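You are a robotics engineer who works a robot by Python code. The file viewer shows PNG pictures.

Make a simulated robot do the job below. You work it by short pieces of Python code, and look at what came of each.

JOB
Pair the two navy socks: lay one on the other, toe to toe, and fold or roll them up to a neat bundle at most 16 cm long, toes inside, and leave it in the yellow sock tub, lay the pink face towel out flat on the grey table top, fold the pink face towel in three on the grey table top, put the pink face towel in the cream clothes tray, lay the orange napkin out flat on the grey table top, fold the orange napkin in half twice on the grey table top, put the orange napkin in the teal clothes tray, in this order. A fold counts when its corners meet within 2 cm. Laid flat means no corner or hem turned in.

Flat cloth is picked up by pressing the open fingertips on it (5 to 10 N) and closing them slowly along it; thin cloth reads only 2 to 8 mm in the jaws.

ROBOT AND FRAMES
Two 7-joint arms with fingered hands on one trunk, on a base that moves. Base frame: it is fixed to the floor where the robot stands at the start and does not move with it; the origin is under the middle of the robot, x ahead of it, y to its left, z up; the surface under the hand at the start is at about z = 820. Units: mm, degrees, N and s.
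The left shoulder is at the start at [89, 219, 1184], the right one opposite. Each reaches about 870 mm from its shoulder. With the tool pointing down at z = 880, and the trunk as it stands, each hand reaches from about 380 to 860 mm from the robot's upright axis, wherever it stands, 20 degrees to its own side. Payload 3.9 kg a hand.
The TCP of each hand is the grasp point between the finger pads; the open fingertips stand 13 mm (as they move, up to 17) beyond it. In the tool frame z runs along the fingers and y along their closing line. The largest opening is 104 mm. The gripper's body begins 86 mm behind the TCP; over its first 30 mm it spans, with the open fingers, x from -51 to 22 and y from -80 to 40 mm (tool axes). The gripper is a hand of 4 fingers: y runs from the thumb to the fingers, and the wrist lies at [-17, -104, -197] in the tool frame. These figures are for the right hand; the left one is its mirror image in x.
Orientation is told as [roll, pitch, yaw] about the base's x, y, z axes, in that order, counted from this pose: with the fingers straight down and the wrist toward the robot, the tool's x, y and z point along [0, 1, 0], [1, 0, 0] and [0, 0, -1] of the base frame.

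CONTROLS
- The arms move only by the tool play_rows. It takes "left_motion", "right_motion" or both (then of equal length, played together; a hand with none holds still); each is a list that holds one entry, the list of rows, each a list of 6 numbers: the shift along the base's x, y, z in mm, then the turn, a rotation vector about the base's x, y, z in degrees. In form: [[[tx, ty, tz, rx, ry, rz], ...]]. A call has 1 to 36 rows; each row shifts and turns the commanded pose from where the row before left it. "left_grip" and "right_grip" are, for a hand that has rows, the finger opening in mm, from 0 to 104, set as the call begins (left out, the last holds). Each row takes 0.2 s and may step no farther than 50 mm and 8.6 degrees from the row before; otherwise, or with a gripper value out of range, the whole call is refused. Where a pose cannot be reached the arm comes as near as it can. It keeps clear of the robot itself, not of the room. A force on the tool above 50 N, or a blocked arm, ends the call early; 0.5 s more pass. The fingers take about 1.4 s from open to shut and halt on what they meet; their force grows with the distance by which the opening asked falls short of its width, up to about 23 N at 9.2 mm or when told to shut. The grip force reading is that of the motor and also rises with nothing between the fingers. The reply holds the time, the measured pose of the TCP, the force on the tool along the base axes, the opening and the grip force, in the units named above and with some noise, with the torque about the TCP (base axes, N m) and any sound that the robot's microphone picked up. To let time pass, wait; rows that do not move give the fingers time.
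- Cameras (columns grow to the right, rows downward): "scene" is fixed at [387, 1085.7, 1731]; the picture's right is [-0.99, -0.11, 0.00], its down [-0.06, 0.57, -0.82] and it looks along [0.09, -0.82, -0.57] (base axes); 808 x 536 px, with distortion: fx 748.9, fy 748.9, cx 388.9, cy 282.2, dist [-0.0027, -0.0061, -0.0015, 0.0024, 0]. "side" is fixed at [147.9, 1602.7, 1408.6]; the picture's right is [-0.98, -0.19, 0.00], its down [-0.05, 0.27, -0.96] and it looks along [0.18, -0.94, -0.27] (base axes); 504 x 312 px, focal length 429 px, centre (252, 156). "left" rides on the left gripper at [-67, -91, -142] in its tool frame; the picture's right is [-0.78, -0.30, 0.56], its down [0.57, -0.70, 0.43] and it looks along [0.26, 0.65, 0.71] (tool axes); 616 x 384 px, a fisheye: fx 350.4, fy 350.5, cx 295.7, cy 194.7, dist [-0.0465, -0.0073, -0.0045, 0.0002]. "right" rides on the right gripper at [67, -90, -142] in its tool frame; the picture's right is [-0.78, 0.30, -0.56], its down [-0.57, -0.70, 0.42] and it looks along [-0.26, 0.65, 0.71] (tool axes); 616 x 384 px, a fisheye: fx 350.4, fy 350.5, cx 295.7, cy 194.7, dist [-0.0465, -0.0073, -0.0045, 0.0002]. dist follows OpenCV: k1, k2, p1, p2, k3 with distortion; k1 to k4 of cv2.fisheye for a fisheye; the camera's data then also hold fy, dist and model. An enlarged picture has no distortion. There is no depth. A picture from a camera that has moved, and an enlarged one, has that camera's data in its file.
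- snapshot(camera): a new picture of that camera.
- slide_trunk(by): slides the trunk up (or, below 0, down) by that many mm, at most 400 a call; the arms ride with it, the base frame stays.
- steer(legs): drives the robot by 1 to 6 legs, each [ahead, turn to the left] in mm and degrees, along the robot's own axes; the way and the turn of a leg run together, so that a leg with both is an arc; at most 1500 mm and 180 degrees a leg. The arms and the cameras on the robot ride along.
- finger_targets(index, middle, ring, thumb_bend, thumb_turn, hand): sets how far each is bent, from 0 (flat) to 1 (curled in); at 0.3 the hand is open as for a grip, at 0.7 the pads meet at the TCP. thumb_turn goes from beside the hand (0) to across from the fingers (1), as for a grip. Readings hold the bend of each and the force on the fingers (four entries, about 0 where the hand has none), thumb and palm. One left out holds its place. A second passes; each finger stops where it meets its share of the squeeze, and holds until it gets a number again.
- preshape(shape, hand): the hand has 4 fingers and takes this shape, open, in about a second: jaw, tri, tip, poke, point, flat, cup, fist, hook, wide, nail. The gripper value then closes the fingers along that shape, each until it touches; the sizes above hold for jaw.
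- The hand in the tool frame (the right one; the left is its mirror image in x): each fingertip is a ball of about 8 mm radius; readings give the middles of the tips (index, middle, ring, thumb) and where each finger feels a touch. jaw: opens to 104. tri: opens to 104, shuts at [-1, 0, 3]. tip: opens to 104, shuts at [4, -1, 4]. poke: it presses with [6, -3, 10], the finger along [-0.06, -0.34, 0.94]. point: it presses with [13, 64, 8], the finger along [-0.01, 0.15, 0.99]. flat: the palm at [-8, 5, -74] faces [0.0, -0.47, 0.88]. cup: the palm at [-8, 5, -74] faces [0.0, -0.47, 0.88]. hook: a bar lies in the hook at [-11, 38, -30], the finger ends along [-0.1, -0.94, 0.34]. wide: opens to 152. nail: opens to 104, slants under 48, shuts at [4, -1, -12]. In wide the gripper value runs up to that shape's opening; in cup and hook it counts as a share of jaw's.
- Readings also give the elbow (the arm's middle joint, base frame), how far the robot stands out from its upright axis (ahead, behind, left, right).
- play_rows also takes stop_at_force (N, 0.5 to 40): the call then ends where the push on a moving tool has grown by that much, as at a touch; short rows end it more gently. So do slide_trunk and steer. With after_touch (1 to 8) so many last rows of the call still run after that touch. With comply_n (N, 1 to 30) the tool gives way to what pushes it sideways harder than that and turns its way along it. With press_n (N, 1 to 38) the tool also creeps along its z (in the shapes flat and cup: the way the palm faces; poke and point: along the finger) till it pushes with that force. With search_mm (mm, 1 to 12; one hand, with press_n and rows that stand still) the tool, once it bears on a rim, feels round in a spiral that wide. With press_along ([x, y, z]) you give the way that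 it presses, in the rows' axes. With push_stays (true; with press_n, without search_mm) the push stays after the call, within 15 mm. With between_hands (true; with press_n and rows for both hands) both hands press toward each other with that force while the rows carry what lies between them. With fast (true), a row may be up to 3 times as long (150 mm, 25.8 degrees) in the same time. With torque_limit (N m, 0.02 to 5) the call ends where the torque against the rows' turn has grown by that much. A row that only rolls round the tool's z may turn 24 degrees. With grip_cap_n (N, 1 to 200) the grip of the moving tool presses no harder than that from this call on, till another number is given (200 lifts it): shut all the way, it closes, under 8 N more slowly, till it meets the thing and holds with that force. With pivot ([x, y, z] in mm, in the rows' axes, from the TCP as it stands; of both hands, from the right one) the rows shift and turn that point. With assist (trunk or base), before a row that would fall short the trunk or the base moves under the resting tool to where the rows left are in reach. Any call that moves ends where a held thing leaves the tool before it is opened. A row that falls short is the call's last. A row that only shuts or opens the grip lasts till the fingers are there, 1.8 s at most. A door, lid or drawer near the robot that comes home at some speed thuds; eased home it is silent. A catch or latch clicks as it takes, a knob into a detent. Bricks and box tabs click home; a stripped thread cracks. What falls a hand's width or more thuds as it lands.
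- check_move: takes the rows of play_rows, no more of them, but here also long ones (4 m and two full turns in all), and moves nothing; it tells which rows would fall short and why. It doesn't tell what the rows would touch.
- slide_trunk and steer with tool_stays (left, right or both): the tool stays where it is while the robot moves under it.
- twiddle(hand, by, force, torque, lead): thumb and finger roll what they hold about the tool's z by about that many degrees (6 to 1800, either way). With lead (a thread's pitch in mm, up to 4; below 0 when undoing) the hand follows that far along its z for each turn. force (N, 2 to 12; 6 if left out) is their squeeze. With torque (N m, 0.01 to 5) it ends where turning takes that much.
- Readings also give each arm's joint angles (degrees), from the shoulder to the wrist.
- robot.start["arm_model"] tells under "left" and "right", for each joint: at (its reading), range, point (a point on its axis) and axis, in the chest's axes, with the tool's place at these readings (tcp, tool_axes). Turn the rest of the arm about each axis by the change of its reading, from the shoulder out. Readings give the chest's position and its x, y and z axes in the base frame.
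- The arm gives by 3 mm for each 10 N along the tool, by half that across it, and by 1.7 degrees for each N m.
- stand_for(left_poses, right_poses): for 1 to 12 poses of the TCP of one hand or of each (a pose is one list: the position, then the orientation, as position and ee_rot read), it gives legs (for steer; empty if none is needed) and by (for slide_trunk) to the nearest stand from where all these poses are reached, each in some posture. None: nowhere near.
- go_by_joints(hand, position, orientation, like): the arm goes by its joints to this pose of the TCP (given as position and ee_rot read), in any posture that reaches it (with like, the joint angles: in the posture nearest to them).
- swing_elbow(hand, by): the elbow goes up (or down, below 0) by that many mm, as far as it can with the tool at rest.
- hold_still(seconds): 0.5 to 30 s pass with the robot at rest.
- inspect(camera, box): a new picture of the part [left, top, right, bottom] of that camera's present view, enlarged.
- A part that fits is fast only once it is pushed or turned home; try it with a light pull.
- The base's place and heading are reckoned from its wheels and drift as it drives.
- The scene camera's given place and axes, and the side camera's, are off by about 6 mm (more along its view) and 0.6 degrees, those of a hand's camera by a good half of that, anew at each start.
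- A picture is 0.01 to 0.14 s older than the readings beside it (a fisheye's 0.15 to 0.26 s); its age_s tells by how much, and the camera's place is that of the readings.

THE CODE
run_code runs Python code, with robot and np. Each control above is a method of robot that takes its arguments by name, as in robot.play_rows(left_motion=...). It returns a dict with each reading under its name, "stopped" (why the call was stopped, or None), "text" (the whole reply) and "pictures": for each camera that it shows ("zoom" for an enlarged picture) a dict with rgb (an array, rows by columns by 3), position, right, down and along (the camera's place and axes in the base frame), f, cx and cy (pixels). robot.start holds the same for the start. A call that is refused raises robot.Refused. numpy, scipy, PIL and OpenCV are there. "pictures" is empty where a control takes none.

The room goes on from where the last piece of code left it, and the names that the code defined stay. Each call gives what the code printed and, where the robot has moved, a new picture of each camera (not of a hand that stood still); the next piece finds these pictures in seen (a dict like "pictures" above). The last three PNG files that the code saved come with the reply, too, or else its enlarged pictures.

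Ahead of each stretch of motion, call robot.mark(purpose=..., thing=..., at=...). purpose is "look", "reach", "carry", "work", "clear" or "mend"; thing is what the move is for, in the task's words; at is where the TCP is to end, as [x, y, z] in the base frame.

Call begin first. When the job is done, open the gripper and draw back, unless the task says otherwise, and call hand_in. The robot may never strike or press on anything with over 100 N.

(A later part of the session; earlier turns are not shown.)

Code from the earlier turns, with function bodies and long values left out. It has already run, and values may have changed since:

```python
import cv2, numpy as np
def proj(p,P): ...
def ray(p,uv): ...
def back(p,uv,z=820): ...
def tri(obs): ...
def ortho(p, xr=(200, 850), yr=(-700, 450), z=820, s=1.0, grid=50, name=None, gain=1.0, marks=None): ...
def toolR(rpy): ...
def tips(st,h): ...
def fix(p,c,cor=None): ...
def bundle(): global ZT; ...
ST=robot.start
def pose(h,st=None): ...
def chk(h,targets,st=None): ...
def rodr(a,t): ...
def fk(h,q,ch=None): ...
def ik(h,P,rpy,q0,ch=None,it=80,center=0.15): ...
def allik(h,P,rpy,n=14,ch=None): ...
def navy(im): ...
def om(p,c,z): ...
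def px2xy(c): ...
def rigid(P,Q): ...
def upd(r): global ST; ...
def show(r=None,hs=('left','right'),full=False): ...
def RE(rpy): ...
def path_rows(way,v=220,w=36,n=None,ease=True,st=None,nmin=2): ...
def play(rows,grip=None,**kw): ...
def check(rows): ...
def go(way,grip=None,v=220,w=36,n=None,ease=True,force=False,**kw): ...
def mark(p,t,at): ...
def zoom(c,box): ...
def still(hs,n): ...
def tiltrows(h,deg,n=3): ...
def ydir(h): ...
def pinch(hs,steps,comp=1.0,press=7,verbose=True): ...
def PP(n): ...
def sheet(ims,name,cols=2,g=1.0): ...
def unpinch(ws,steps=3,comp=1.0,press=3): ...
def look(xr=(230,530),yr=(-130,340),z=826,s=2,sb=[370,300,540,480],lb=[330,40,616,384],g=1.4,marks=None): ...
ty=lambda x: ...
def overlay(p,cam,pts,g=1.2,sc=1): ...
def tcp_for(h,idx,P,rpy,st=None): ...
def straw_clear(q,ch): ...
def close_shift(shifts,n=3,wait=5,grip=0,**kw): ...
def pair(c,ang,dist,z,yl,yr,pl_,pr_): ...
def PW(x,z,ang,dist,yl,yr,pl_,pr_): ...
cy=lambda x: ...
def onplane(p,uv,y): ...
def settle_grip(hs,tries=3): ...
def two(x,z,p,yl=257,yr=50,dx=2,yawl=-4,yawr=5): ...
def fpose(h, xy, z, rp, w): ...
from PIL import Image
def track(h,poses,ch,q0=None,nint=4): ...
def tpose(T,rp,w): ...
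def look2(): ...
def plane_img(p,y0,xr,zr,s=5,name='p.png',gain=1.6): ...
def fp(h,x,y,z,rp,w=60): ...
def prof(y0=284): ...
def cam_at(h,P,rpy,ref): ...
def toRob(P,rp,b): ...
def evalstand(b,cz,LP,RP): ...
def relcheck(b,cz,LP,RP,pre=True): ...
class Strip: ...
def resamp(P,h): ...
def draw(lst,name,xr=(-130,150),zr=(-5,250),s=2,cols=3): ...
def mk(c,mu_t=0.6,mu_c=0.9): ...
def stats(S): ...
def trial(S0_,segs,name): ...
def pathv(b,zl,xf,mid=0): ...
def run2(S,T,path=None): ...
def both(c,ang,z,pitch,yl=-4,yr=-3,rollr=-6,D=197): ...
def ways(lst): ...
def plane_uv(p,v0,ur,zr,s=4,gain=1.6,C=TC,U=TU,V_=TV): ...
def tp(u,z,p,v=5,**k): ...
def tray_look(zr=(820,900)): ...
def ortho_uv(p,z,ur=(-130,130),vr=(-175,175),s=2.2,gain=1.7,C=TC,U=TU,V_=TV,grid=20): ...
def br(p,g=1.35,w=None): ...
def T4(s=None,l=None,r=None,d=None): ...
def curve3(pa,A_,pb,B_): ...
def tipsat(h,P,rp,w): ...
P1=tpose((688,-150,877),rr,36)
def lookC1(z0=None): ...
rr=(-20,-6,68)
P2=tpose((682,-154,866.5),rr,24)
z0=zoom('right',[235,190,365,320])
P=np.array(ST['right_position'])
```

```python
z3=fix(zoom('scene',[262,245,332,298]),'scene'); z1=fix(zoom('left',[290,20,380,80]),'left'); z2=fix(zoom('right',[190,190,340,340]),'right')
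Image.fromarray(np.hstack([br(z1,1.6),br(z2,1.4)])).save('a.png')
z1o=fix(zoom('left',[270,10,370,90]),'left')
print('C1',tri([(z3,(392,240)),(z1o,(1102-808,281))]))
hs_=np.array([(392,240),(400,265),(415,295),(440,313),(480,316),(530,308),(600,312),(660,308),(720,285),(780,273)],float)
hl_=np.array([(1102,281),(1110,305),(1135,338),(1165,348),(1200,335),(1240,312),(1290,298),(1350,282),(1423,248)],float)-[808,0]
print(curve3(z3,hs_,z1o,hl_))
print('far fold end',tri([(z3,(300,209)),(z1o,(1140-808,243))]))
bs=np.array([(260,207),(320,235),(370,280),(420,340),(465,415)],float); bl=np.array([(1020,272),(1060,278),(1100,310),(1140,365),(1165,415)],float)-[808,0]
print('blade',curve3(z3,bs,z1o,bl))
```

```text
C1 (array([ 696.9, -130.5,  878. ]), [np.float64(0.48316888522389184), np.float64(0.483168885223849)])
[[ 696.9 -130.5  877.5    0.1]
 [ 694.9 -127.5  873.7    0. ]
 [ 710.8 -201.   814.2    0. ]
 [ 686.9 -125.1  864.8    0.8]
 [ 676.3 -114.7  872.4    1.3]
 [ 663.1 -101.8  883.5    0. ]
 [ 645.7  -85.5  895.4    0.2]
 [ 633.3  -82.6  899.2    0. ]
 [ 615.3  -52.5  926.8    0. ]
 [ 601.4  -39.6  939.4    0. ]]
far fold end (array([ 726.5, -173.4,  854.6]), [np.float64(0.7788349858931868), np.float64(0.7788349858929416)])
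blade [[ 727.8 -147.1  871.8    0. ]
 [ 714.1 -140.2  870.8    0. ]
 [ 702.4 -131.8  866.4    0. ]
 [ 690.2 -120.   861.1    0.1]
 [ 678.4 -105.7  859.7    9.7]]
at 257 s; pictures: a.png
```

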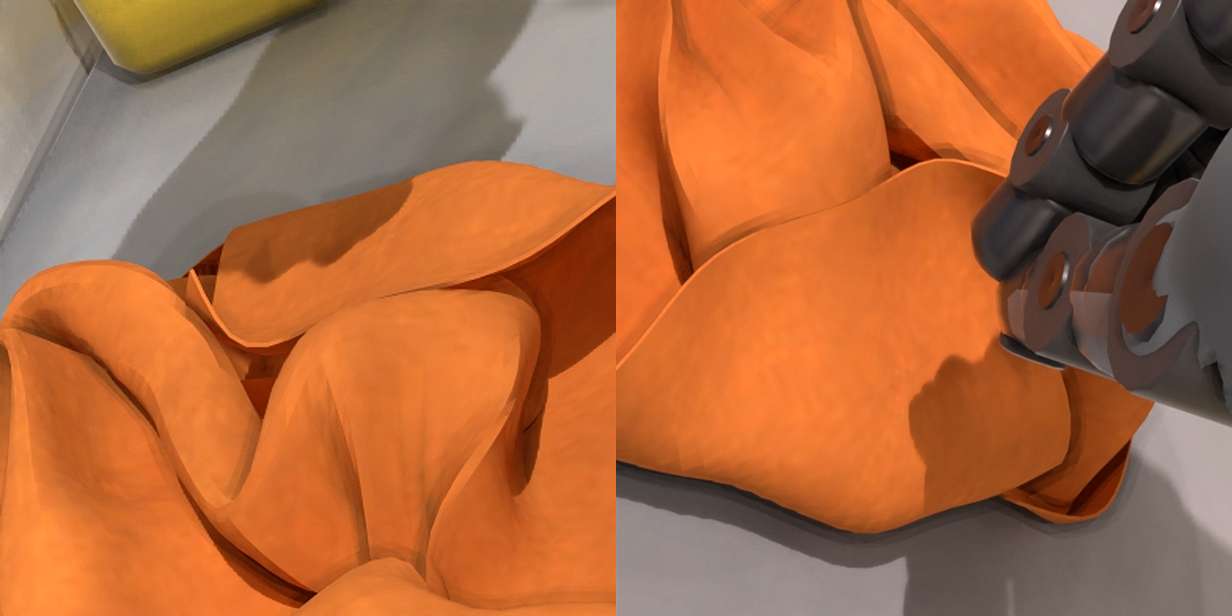

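```python
rr=(0,-10,12); P1=tpose((665,-151,851),rr,34); print(P1,tipsat('right',P1,rr,34))
mark('mend','orange napkin',list(P1))
go({'right':[(P1+[-2,-3,42],(-2,-8,20)),(P1+[0,0,18],rr),(P1,rr)]},grip={'right':34},v=90,w=40); show(hs=('right',)); print(tips(ST,'right').round(1))
def lookC1(z0=None):
    z2=fix(zoom('right',[225,180,375,330]),'right'); z3=fix(zoom('scene',[270,248,330,293]),'scene'); z1=zoom('left',[280,10,380,90])
    Image.fromarray(np.hstack(([br(z0,1.4)] if z0 else [])+[br(z2,1.4)])).save('a.png')
    Image.fromarray(np.hstack([br(z3,1.5),br(z1,1.6)[:539]])).save('b.png')
lookC1()
```

```text
[ 688.6 -146.   858.3] [[ 711.3 -130.9  858.7]
 [ 715.6 -151.5  858.7]
 [ 719.5 -173.1  862.6]
 [ 665.  -151.   851. ]]
t 259.3 stopped: None
  right [688.5, -146.6, 858.2] [-0.1, -9.8, 12.3] F [-0.3, -0.2, -0.2] w 34.1 gf 0.2 ff [0.0, 0.0, 0.1, 0.1, 0.0, 0.0]
[[ 711.1 -132.3  858.5]
 [ 715.4 -152.1  859.2]
 [ 719.2 -172.2  862.3]
 [ 663.4 -151.9  850. ]]
at 259 s; pictures: scene, right, side, a.png, b.png
```

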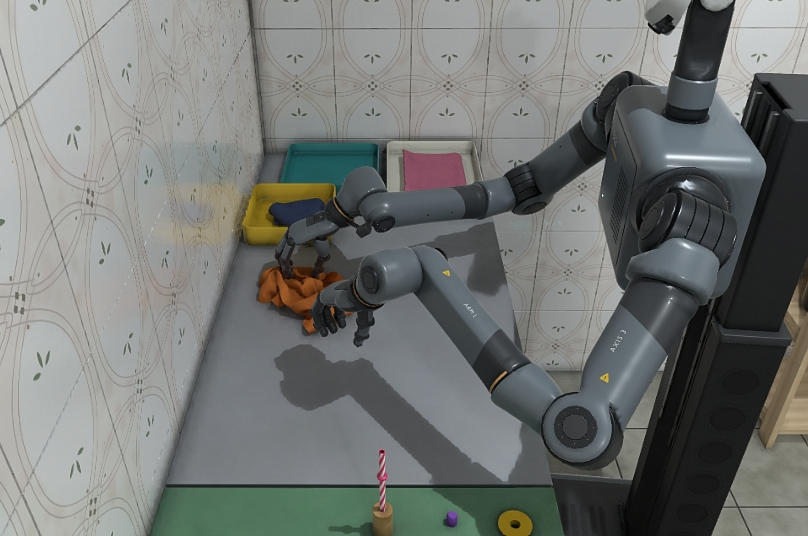

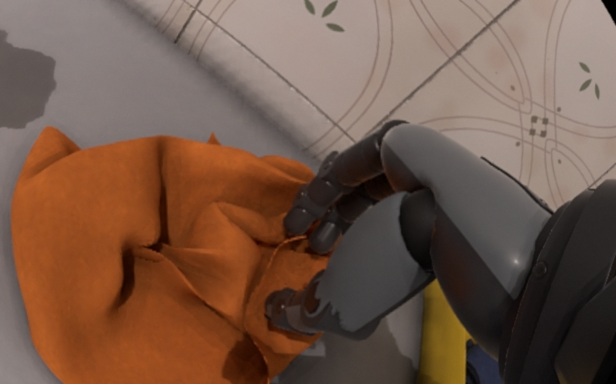

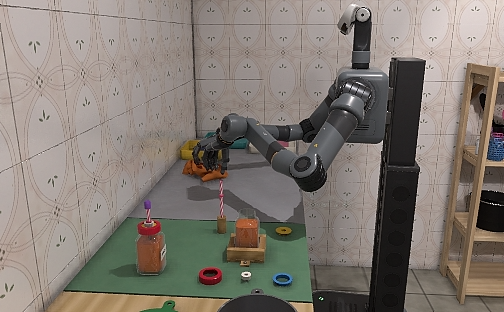

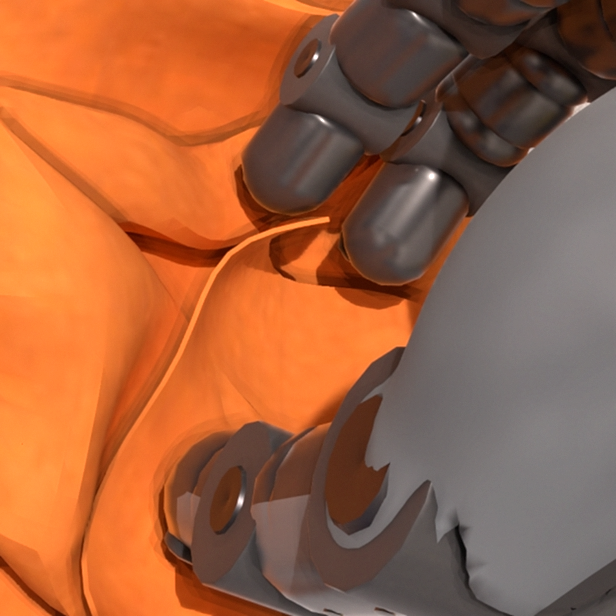

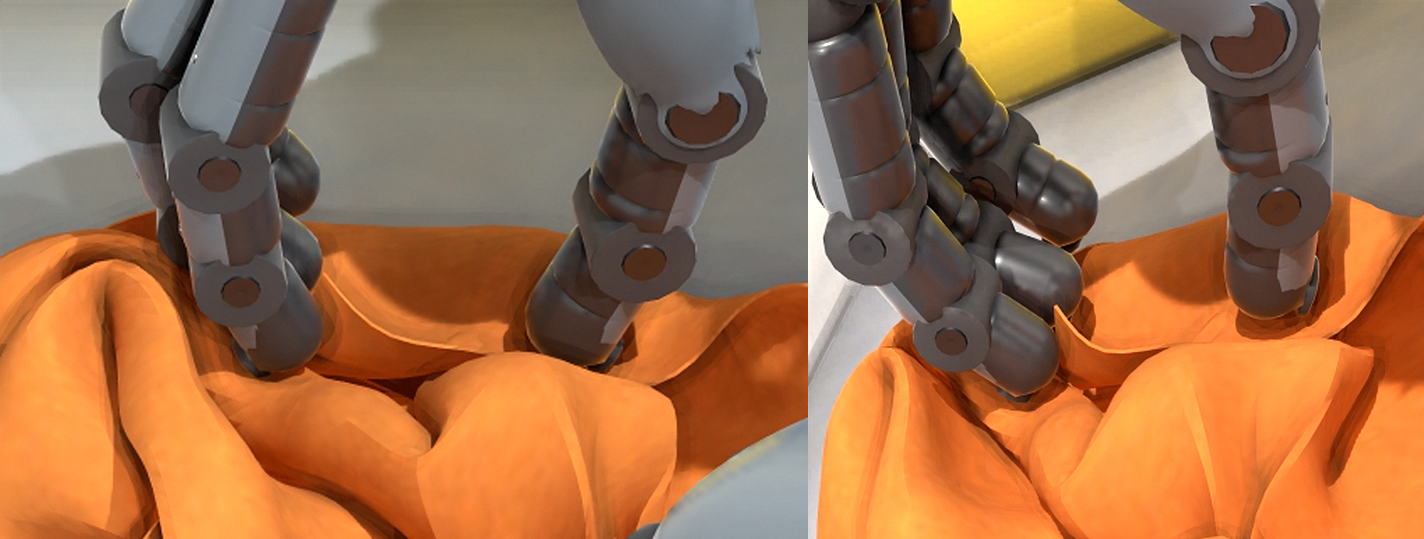

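```python
rr=(-25,14,78)
def ipose(P,rp,w,h='right'): return np.array(P,float)-toolR(rp)@np.array([10 if h=='right' else -10,w/2+8,4.0])
P1=ipose((680,-108,872),rr,34); print(P1,tipsat('right',P1,rr,34))
mark('mend','orange napkin',list(P1))
go({'right':[((689,-145,888),(-6,-4,26)),(P1+[0,0,6],(-20,10,66)),(P1,rr)]},v=90,w=42); show(hs=('right',)); print(tips(ST,'right').round(1))
def lookC1(z0=None):
    global z2,z3,z1
    z2=fix(zoom('right',[200,180,375,340]),'right'); z3=fix(zoom('scene',[270,243,335,293]),'scene'); z1=fix(zoom('left',[280,5,390,90]),'left')
    Image.fromarray(np.hstack(([br(z0,1.4)] if z0 else [])+[br(z2,1.4)])).save('a.png')
    Image.fromarray(np.hstack([br(z3,1.5),br(z1,1.6)[:539]])).save('b.png')
lookC1()
```

```text
[ 682.6 -131.4  885.7] [[ 680.  -108.   872. ]
 [ 699.1 -109.9  880.6]
 [ 717.6 -110.6  893.2]
 [ 678.6 -156.   889.1]]
t 262.1 stopped: None
  right [682.4, -133.0, 884.8] [-25.2, 13.8, 77.9] F [-0.2, 0.5, -0.1] w 34.1 gf 0.1 ff [0.0, 0.0, 0.1, 0.0, 0.0, 0.1]
[[ 680.6 -109.8  871.6]
 [ 698.8 -111.3  880.6]
 [ 716.2 -112.3  891.8]
 [ 678.2 -159.4  887.8]]
at 262 s; pictures: scene, right, side, a.png, b.png
```

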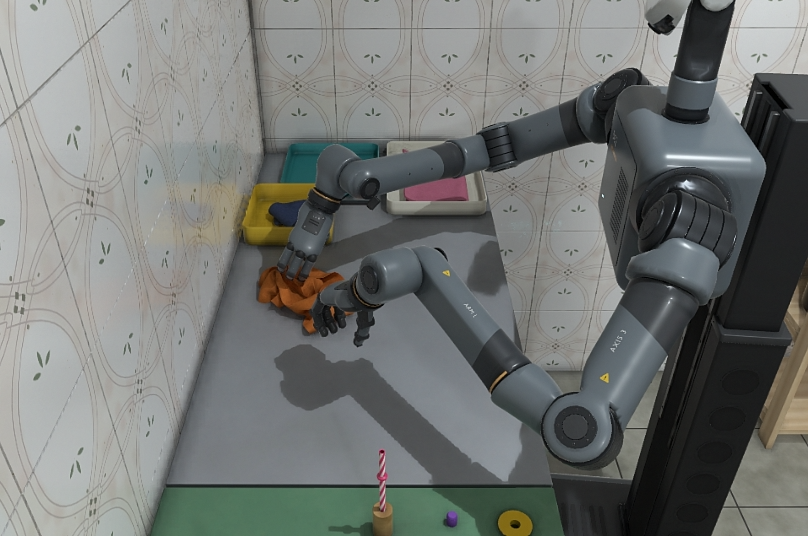

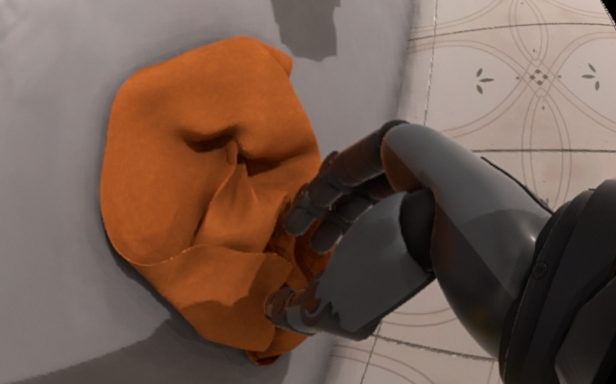

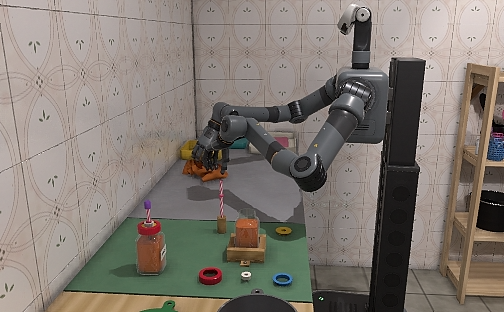

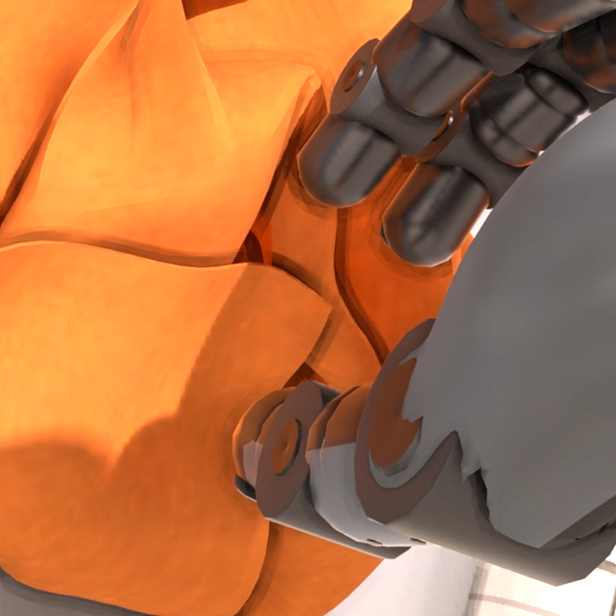

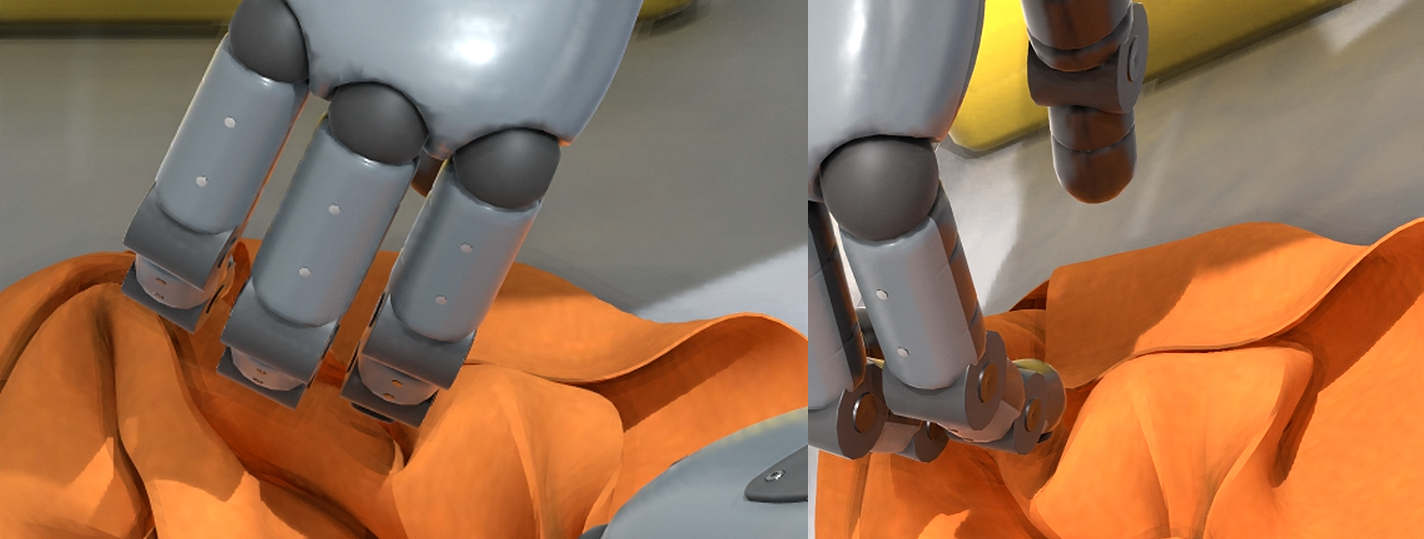

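```python
hl_=np.array([(1065,388),(1100,375),(1140,355),(1200,346),(1260,338),(1300,318),(1340,275),(1380,240),(1415,220)],float)-[808,0]
hr_=np.array([(330,305),(300,280),(270,264),(230,264),(170,258),(110,243),(40,241),(0,247)],float)
print(curve3(z1,hl_[:7],z2,hr_))
print([ (z,back(z2,(330,305),z).round(0)) for z in (850,860,870)])
print('hem2',curve3(z1,np.array([(1047,330),(1050,290),(1055,268)],float)-[808,0],z2,np.array([(330,305),(305,365),(280,420),(270,520),(262,580),(235,612)],float)))
R_full=fix(robot.snapshot(camera='right')['pictures']['right'],'right')
ortho(R_full,(540,800),(-240,40),850,3,name='o.png',gain=1.7)
```

```text
[[ 693.3 -126.5  859.5    0. ]
 [ 684.6 -128.7  859.4    0.1]
 [ 675.7 -132.6  859.3    0.1]
 [ 664.2 -136.7  855.3    0.1]
 [ 653.2 -140.8  851.1    0.1]
 [ 645.4 -144.8  850.8    0.1]
 [ 636.7 -148.7  856.3    2.6]]
[(850, array([ 718., -124.,  850.])), (860, array([ 707., -127.,  860.])), (870, array([ 696., -130.,  870.]))]
hem2 [[ 699.  -136.9  867.2    0. ]
 [ 732.2 -177.2  848.6    1. ]
 [ 726.4 -177.   854.     1.7]]
at 262 s; pictures: o.png
```

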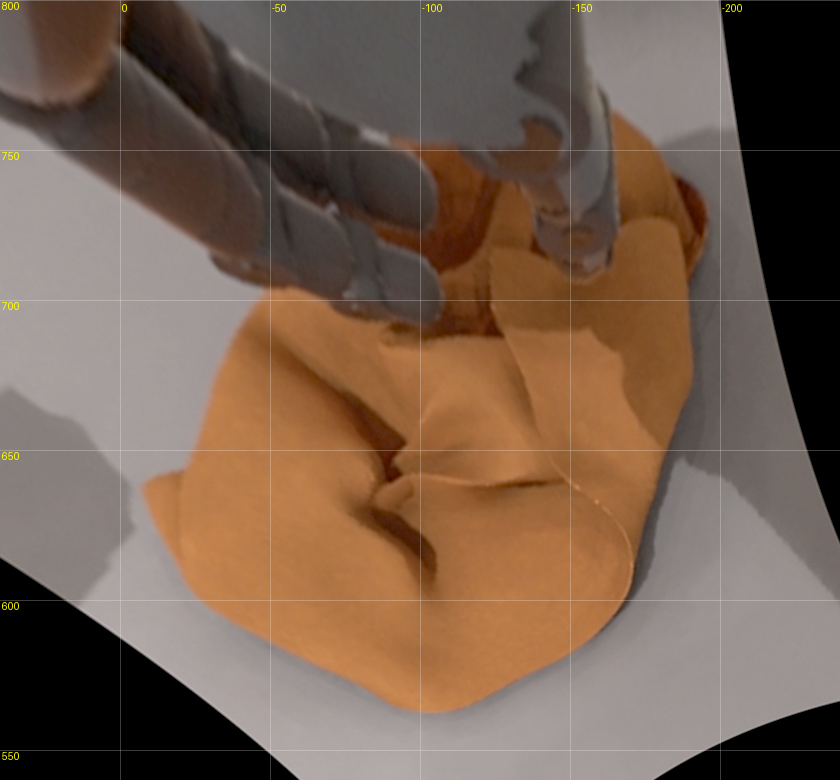

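```python
rr=(-22,14,80)
W_=[ipose(p,rr,34) for p in [(689,-112,852),(690,-132,850),(690,-152,856)]]
mark('mend','orange napkin',list(W_[-1]))
go({'right':[(p,rr) for p in W_]},v=55); show(hs=('right',)); print(tips(ST,'right').round(1))
def lookC1(z0=None):
    global z2,z3,z1
    z2=fix(zoom('right',[200,180,375,340]),'right'); z3=fix(zoom('scene',[270,235,340,290]),'scene'); z1=fix(zoom('left',[295,0,405,85]),'left')
    Image.fromarray(np.hstack(([br(z0,1.4)] if z0 else [])+[br(z2,1.4)])).save('a.png')
    Image.fromarray(np.hstack([br(z3,1.5),br(z1,1.6)[:539]])).save('b.png')
lookC1()
```

```text
t 264.0 stopped: None
  right [691.8, -175.1, 871.0] [-22.1, 14.1, 79.8] F [0.3, -0.7, 0.7] w 34.1 gf 0.1 ff [0.0, 0.0, 0.0, 0.0, 0.1, 0.0]
[[ 688.8 -151.9  858. ]
 [ 707.5 -153.1  866. ]
 [ 725.5 -153.7  876.3]
 [ 688.3 -201.6  874.1]]
at 264 s; pictures: scene, right, side, a.png, b.png
```

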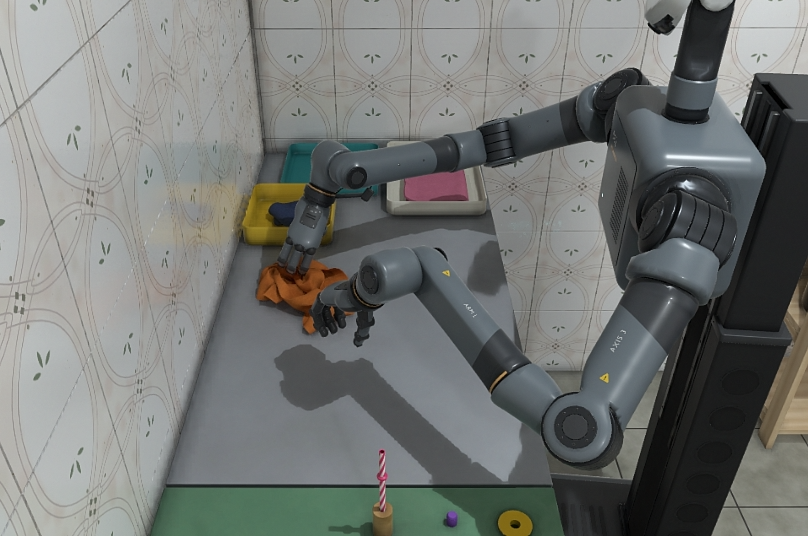

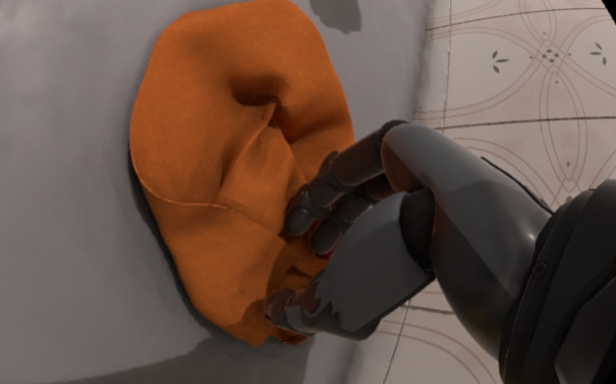

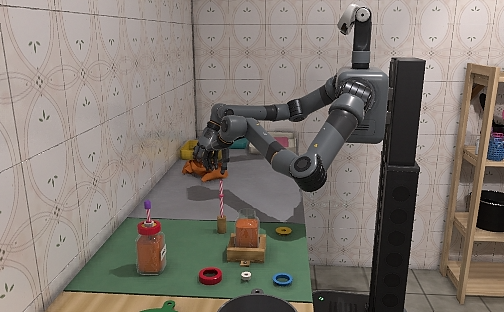

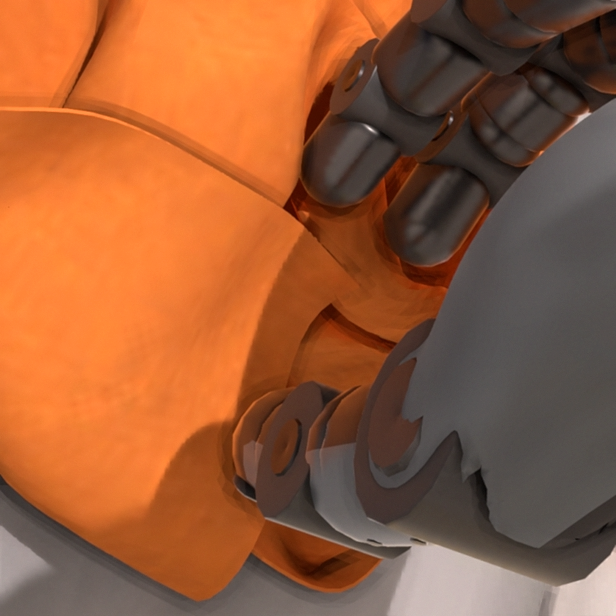

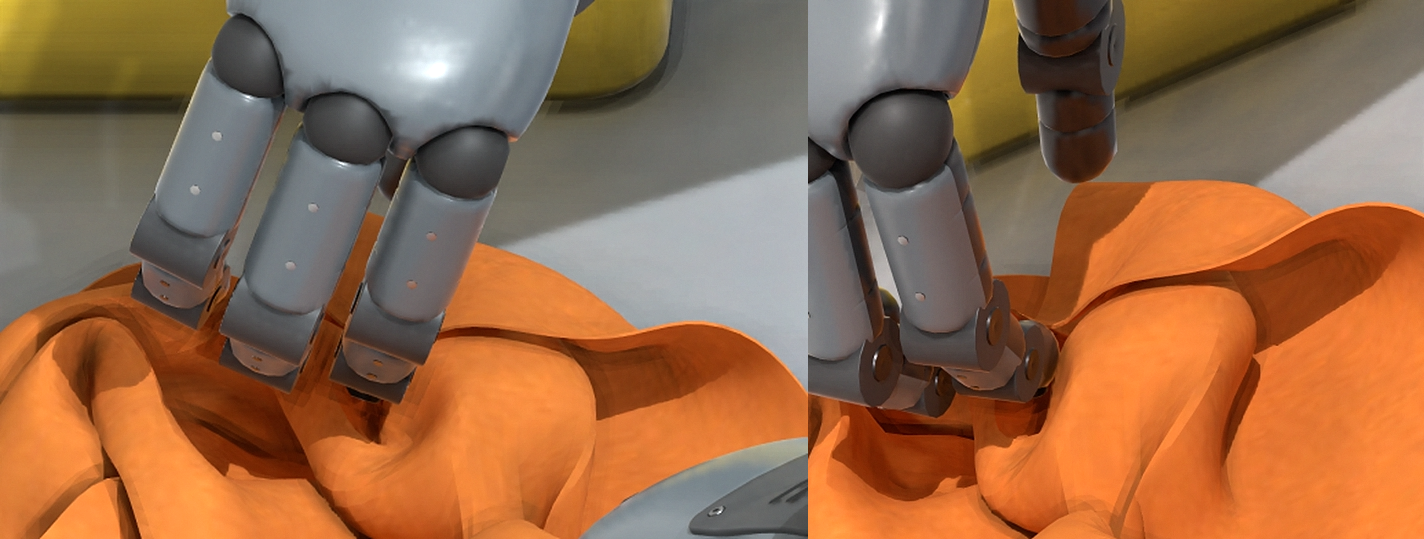

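```python
R_full=fix(robot.snapshot(camera='right')['pictures']['right'],'right')
zr=fix(zoom('right',[120,130,320,330]),'right'); zl=fix(zoom('left',[330,5,450,110]),'left'); zs=fix(zoom('scene',[295,250,370,310]),'scene')
Image.fromarray(np.hstack([br(zr,1.5),br(zl,1.6)])).save('a.png'); Image.fromarray(br(zs,1.5)).save('b.png')
ortho(R_full,(540,800),(-240,40),845,3,name='o.png',gain=1.7)
```

```text
at 264 s; pictures: a.png, b.png, o.png
```

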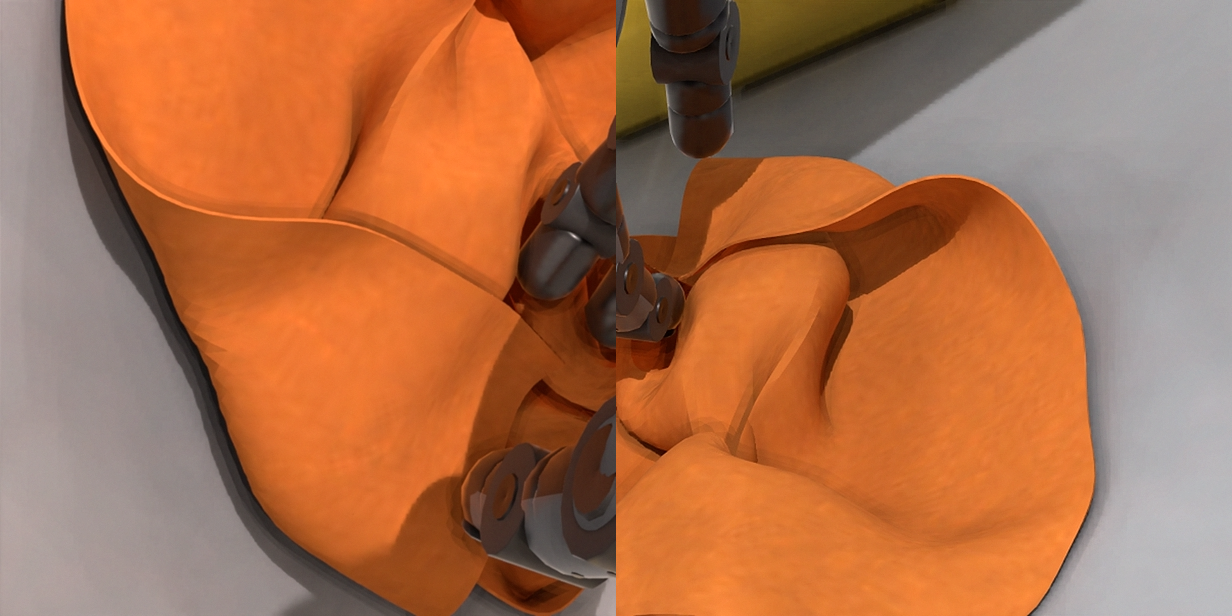

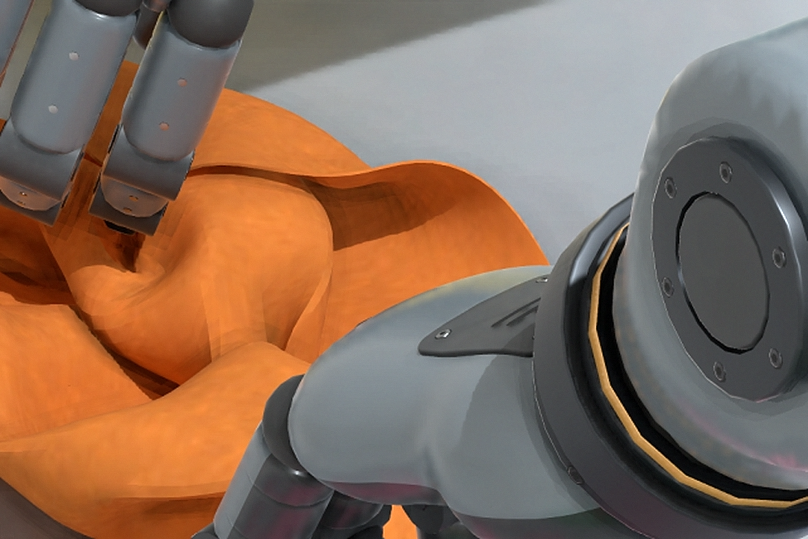

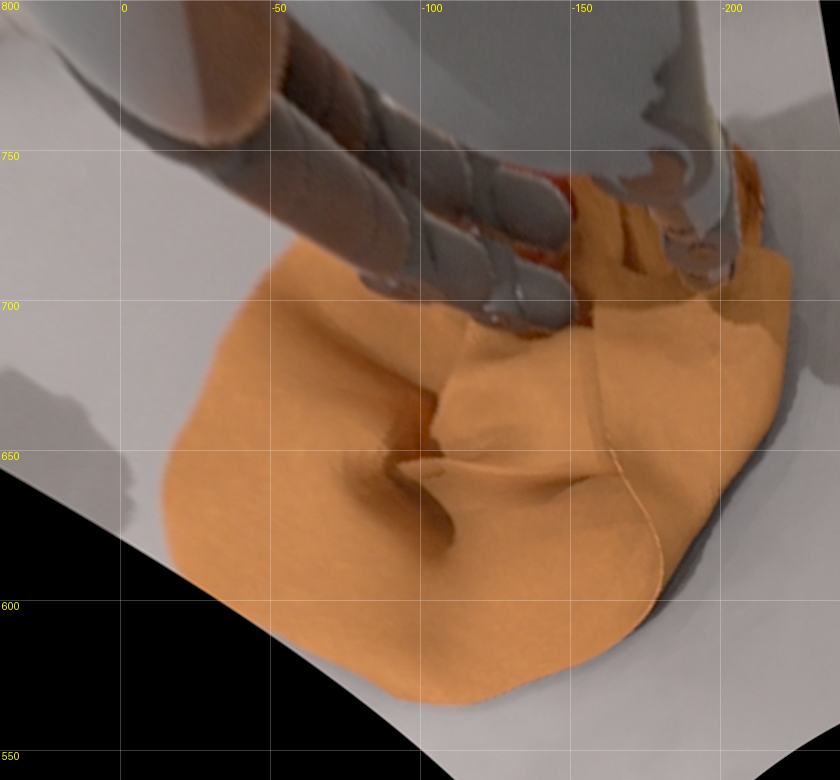

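```python
hl_=np.array([(680,278),(720,248),(770,235),(820,228),(860,208),(900,184),(945,176),(990,186),(1030,218),(1060,260),(1080,315),(1087,390),(1095,480)],float)-[616,0]
hr_=np.array([(560,362),(505,303),(430,257),(370,228),(320,218),(250,217),(190,206),(140,183),(100,140),(78,80),(70,10)],float)
Hc=curve3(zl,hl_,zr,hr_);print(Hc)
```

```text
[[ 693.7 -162.5  853.8    0.1]
 [ 677.8 -163.6  859.     0.2]
 [ 662.6 -164.7  858.2    0.1]
 [ 649.3 -166.2  855.6    0.1]
 [ 639.1 -169.7  855.9    0.1]
 [ 630.  -174.6  856.2    0.1]
 [ 621.3 -179.1  852.2    0.1]
 [ 612.5 -180.6  845.5    0.1]
 [ 603.9 -177.   836.9    0.1]
 [ 595.2 -167.7  830.6    0. ]
 [ 589.3 -156.9  822.6    0.5]
 [ 591.4 -151.1  804.7    1.8]
 [ 594.2 -143.6  781.6    3.5]]
at 264 s; pictures: none, as the robot has not moved
```

```python
rr=(-30,4,80)
W_=[ipose(p,rr,44) for p in [(618,-146,868),(617,-147,838),(617,-160,831.5)]]
print(tipsat('right',W_[-1],rr,44))
mark('mend','orange napkin',list(W_[-1]))
go({'right':[((680,-168,900),(-24,12,80))]+[(p,rr) for p in W_]},grip={'right':44},v=95); show(hs=('right',)); print(tips(ST,'right').round(1))
def lookC1(z0=None,bl=[320,5,450,110],bs=[280,235,370,305]):
    global z2,z3,z1
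    z2=fix(zoom('right',[200,180,375,340]),'right'); z3=fix(zoom('scene',bs),'scene'); z1=fix(zoom('left',bl),'left')
    Image.fromarray(np.hstack(([br(z0,1.4)] if z0 else [])+[br(z2,1.4)])).save('a.png')
    Image.fromarray(np.hstack([br(z3,1.5),br(z1,1.6)[:539]])).save('b.png')
lookC1()
```

```text
[[ 617.  -160.   831.5]
 [ 635.  -162.4  842. ]
 [ 652.  -164.4  856.4]
 [ 614.7 -220.   841.5]]
t 266.4 stopped: None
  right [619.0, -189.9, 841.3] [-29.8, 3.9, 80.1] F [-0.4, -0.3, -0.2] w 43.7 gf 0.1 ff [0.1, 0.0, 0.1, 0.0, 0.0, 0.1]
[[ 618.5 -159.7  831.1]
 [ 636.2 -161.5  841.5]
 [ 651.8 -164.8  855.9]
 [ 614.7 -220.7  840.9]]
at 266 s; pictures: scene, right, side, a.png, b.png
```

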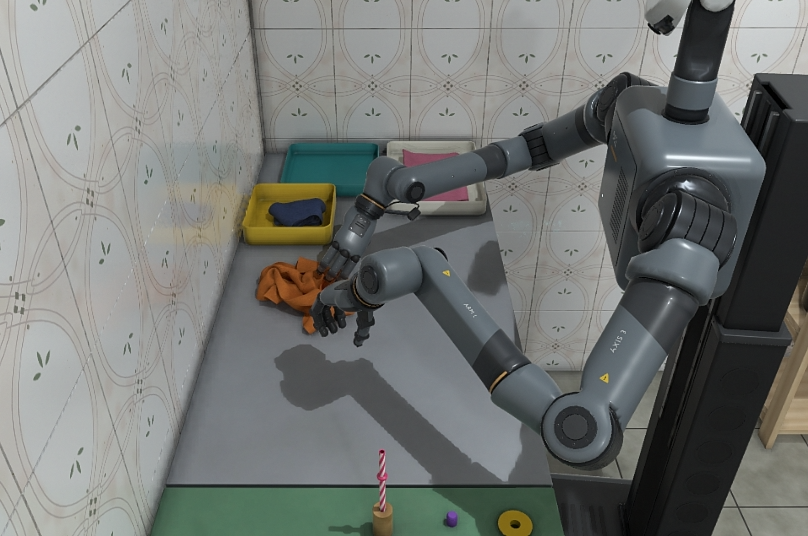

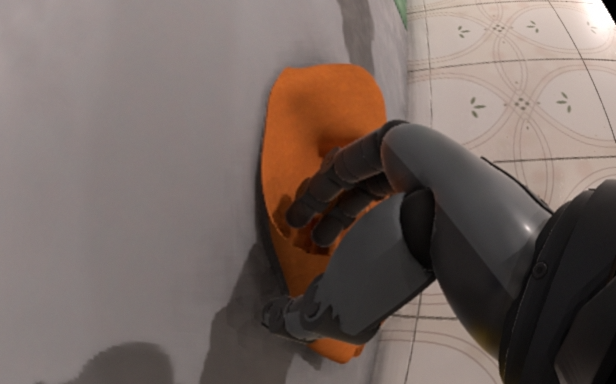

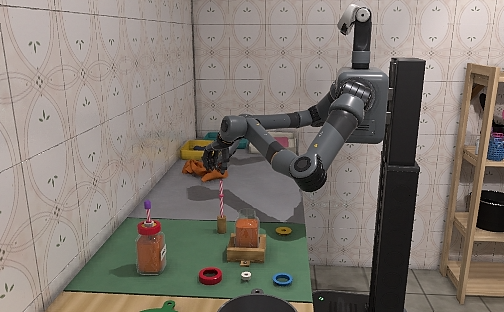

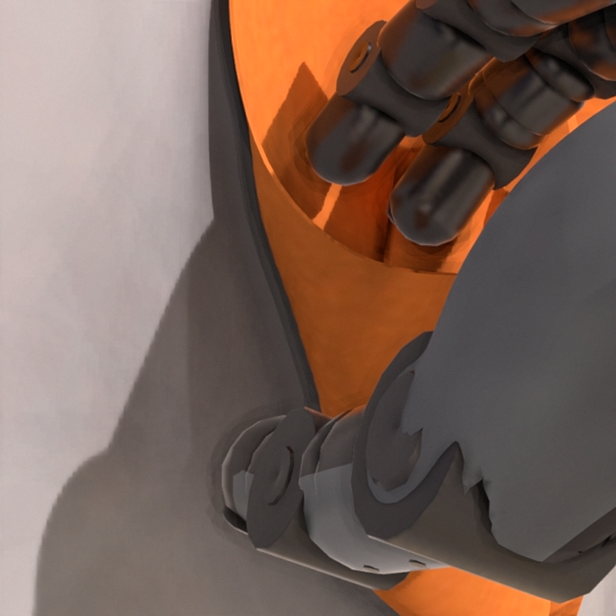

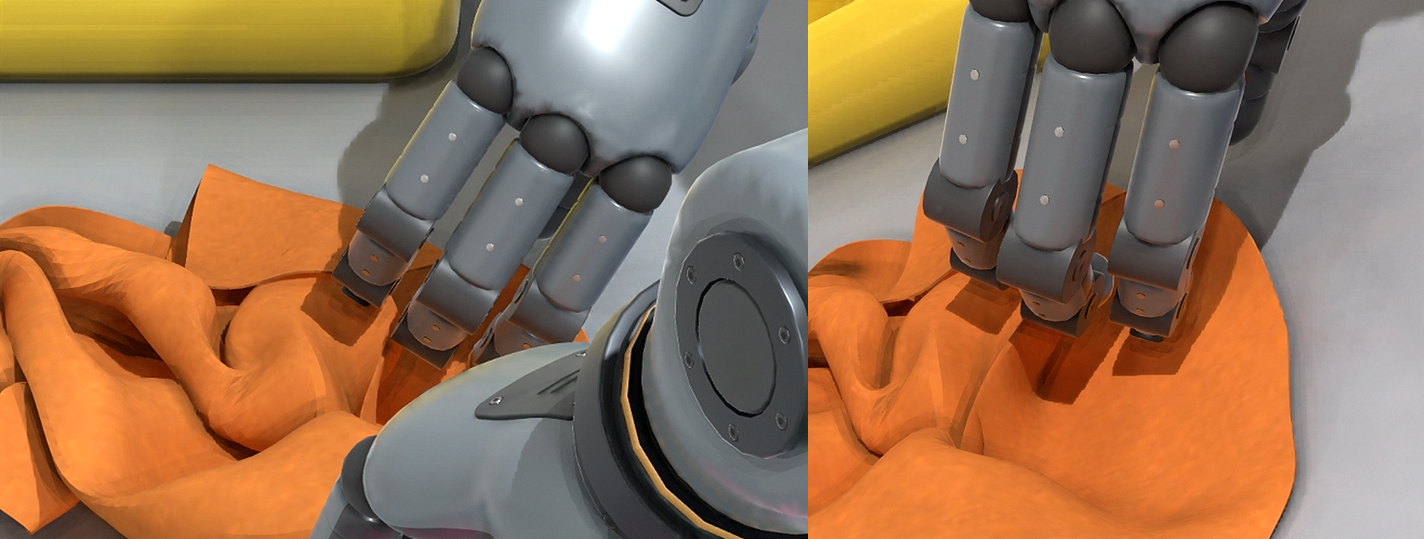

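```python
rr=(-20,-2,72); P1=ipose((622,-172,830.5),rr,36); print(tipsat('right',P1,rr,36))
go({'right':[(P1,rr)]},grip={'right':36},n=3); show(hs=('right',))
z0=zoom('right',[200,180,375,340])
close_shift({'right':ydir('right')*8},n=3,wait=3); settle_grip(('right',)); show(hs=('right',))
lookC1(z0)
```

```text
[[ 622.  -172.   830.5]
 [ 640.7 -178.3  837.7]
 [ 658.9 -184.7  849. ]
 [ 614.5 -224.4  833. ]]
t 267.5 stopped: None
  right [624.2, -199.6, 836.9] [-19.7, -1.9, 71.9] F [-0.4, 0.1, -1.5] w 34.6 gf 0.0 ff [0.0, 0.0, 0.1, 0.0, 0.0, 0.1]
t 269.9 stopped: None
  right [624.5, -192.2, 836.3] [-20.0, -1.9, 71.9] F [0.0, 0.2, 0.7] w 0.0 gf 23.0 ff [0.0, 0.1, 0.1, 0.0, 0.0, 0.0]
at 270 s; pictures: scene, right, side, a.png, b.png
```

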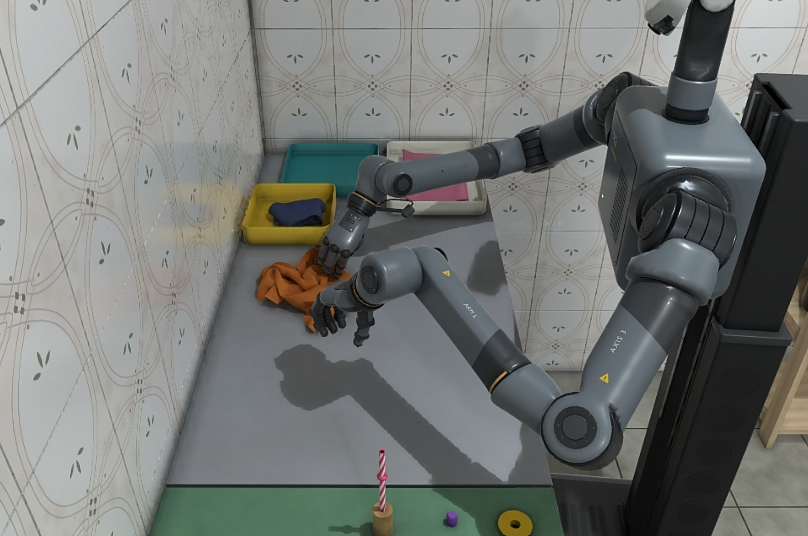

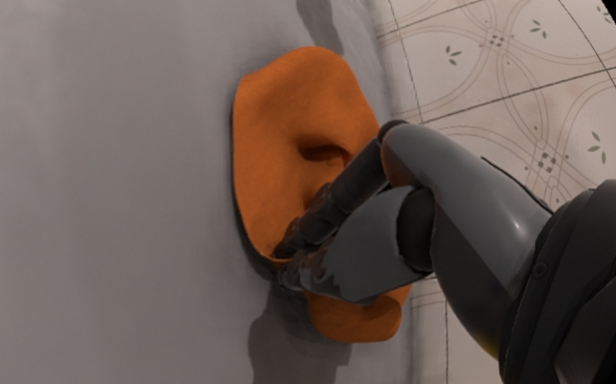

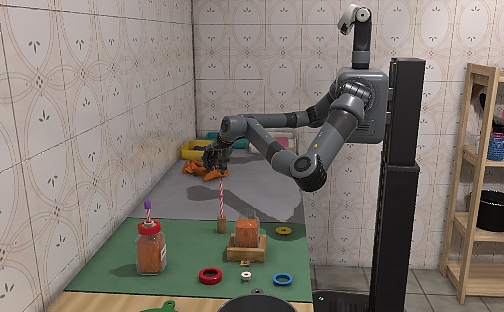

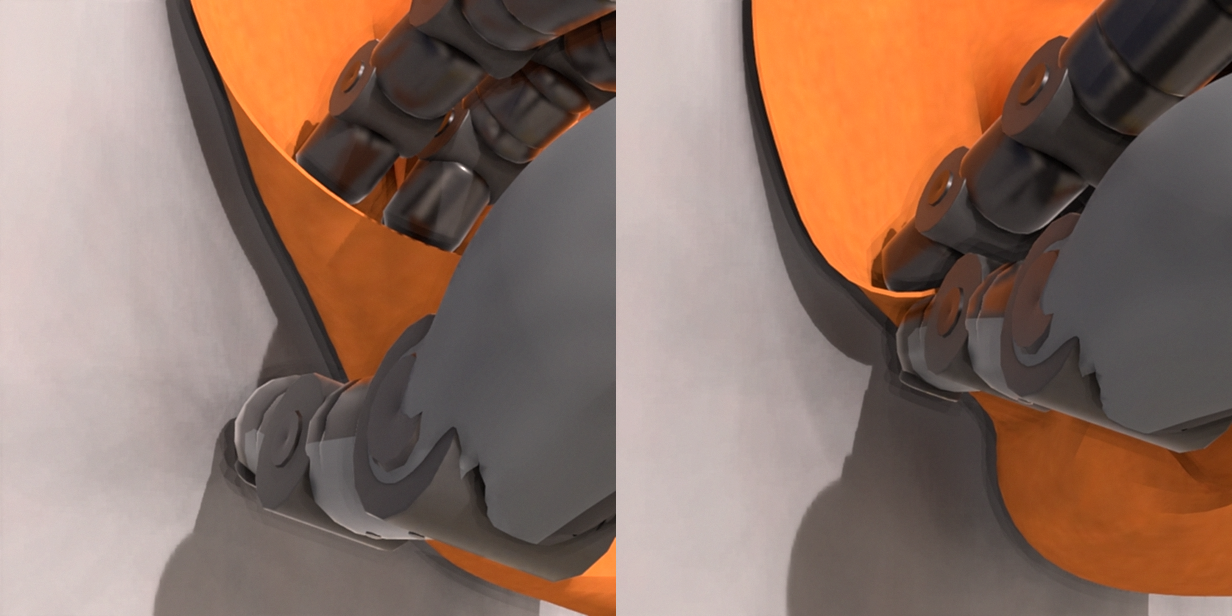

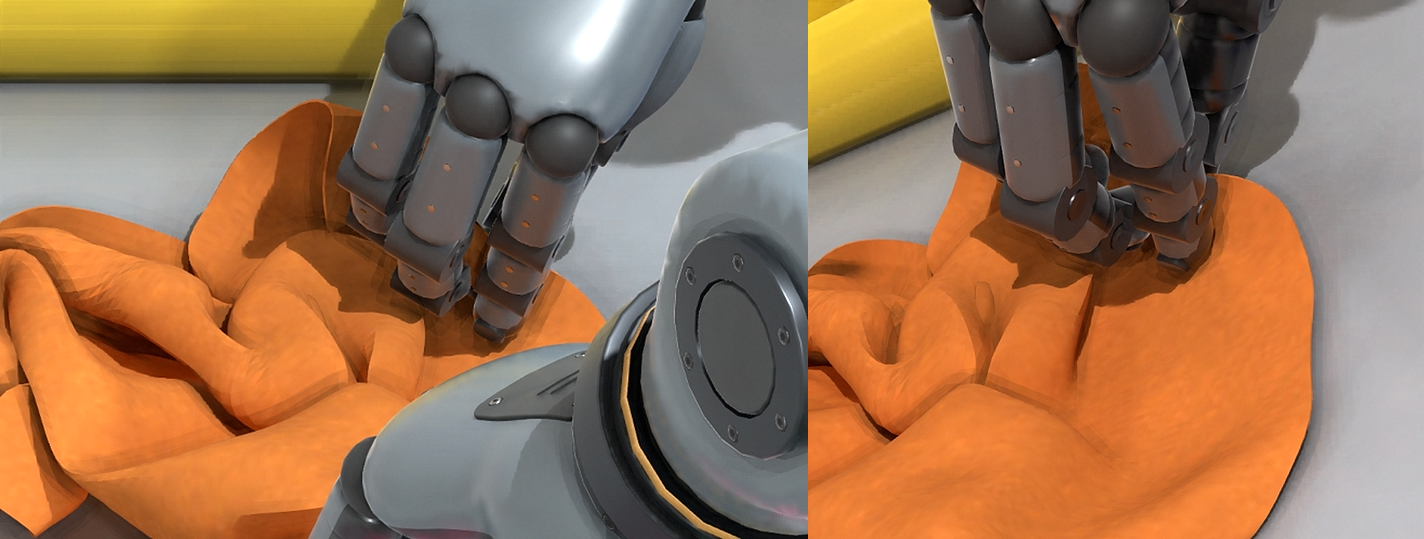

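```python
mark('work','orange napkin',[590,-215,900])
go({'right':[((618,-196,862),(-17,-2,70)),((590,-215,900),(-10,0,62))]},v=80); show(hs=('right',))
lookC1(bl=[320,0,470,125],bs=[270,215,390,310])
```

```text
t 271.9 stopped: None
  right [589.1, -214.4, 900.6] [-9.7, 0.1, 62.1] F [-0.2, 0.9, -0.6] w 0.0 gf 22.6 ff [0.0, 0.0, 0.0, 0.1, 0.1, 0.0]
at 272 s; pictures: scene, right, side, a.png, b.png
```

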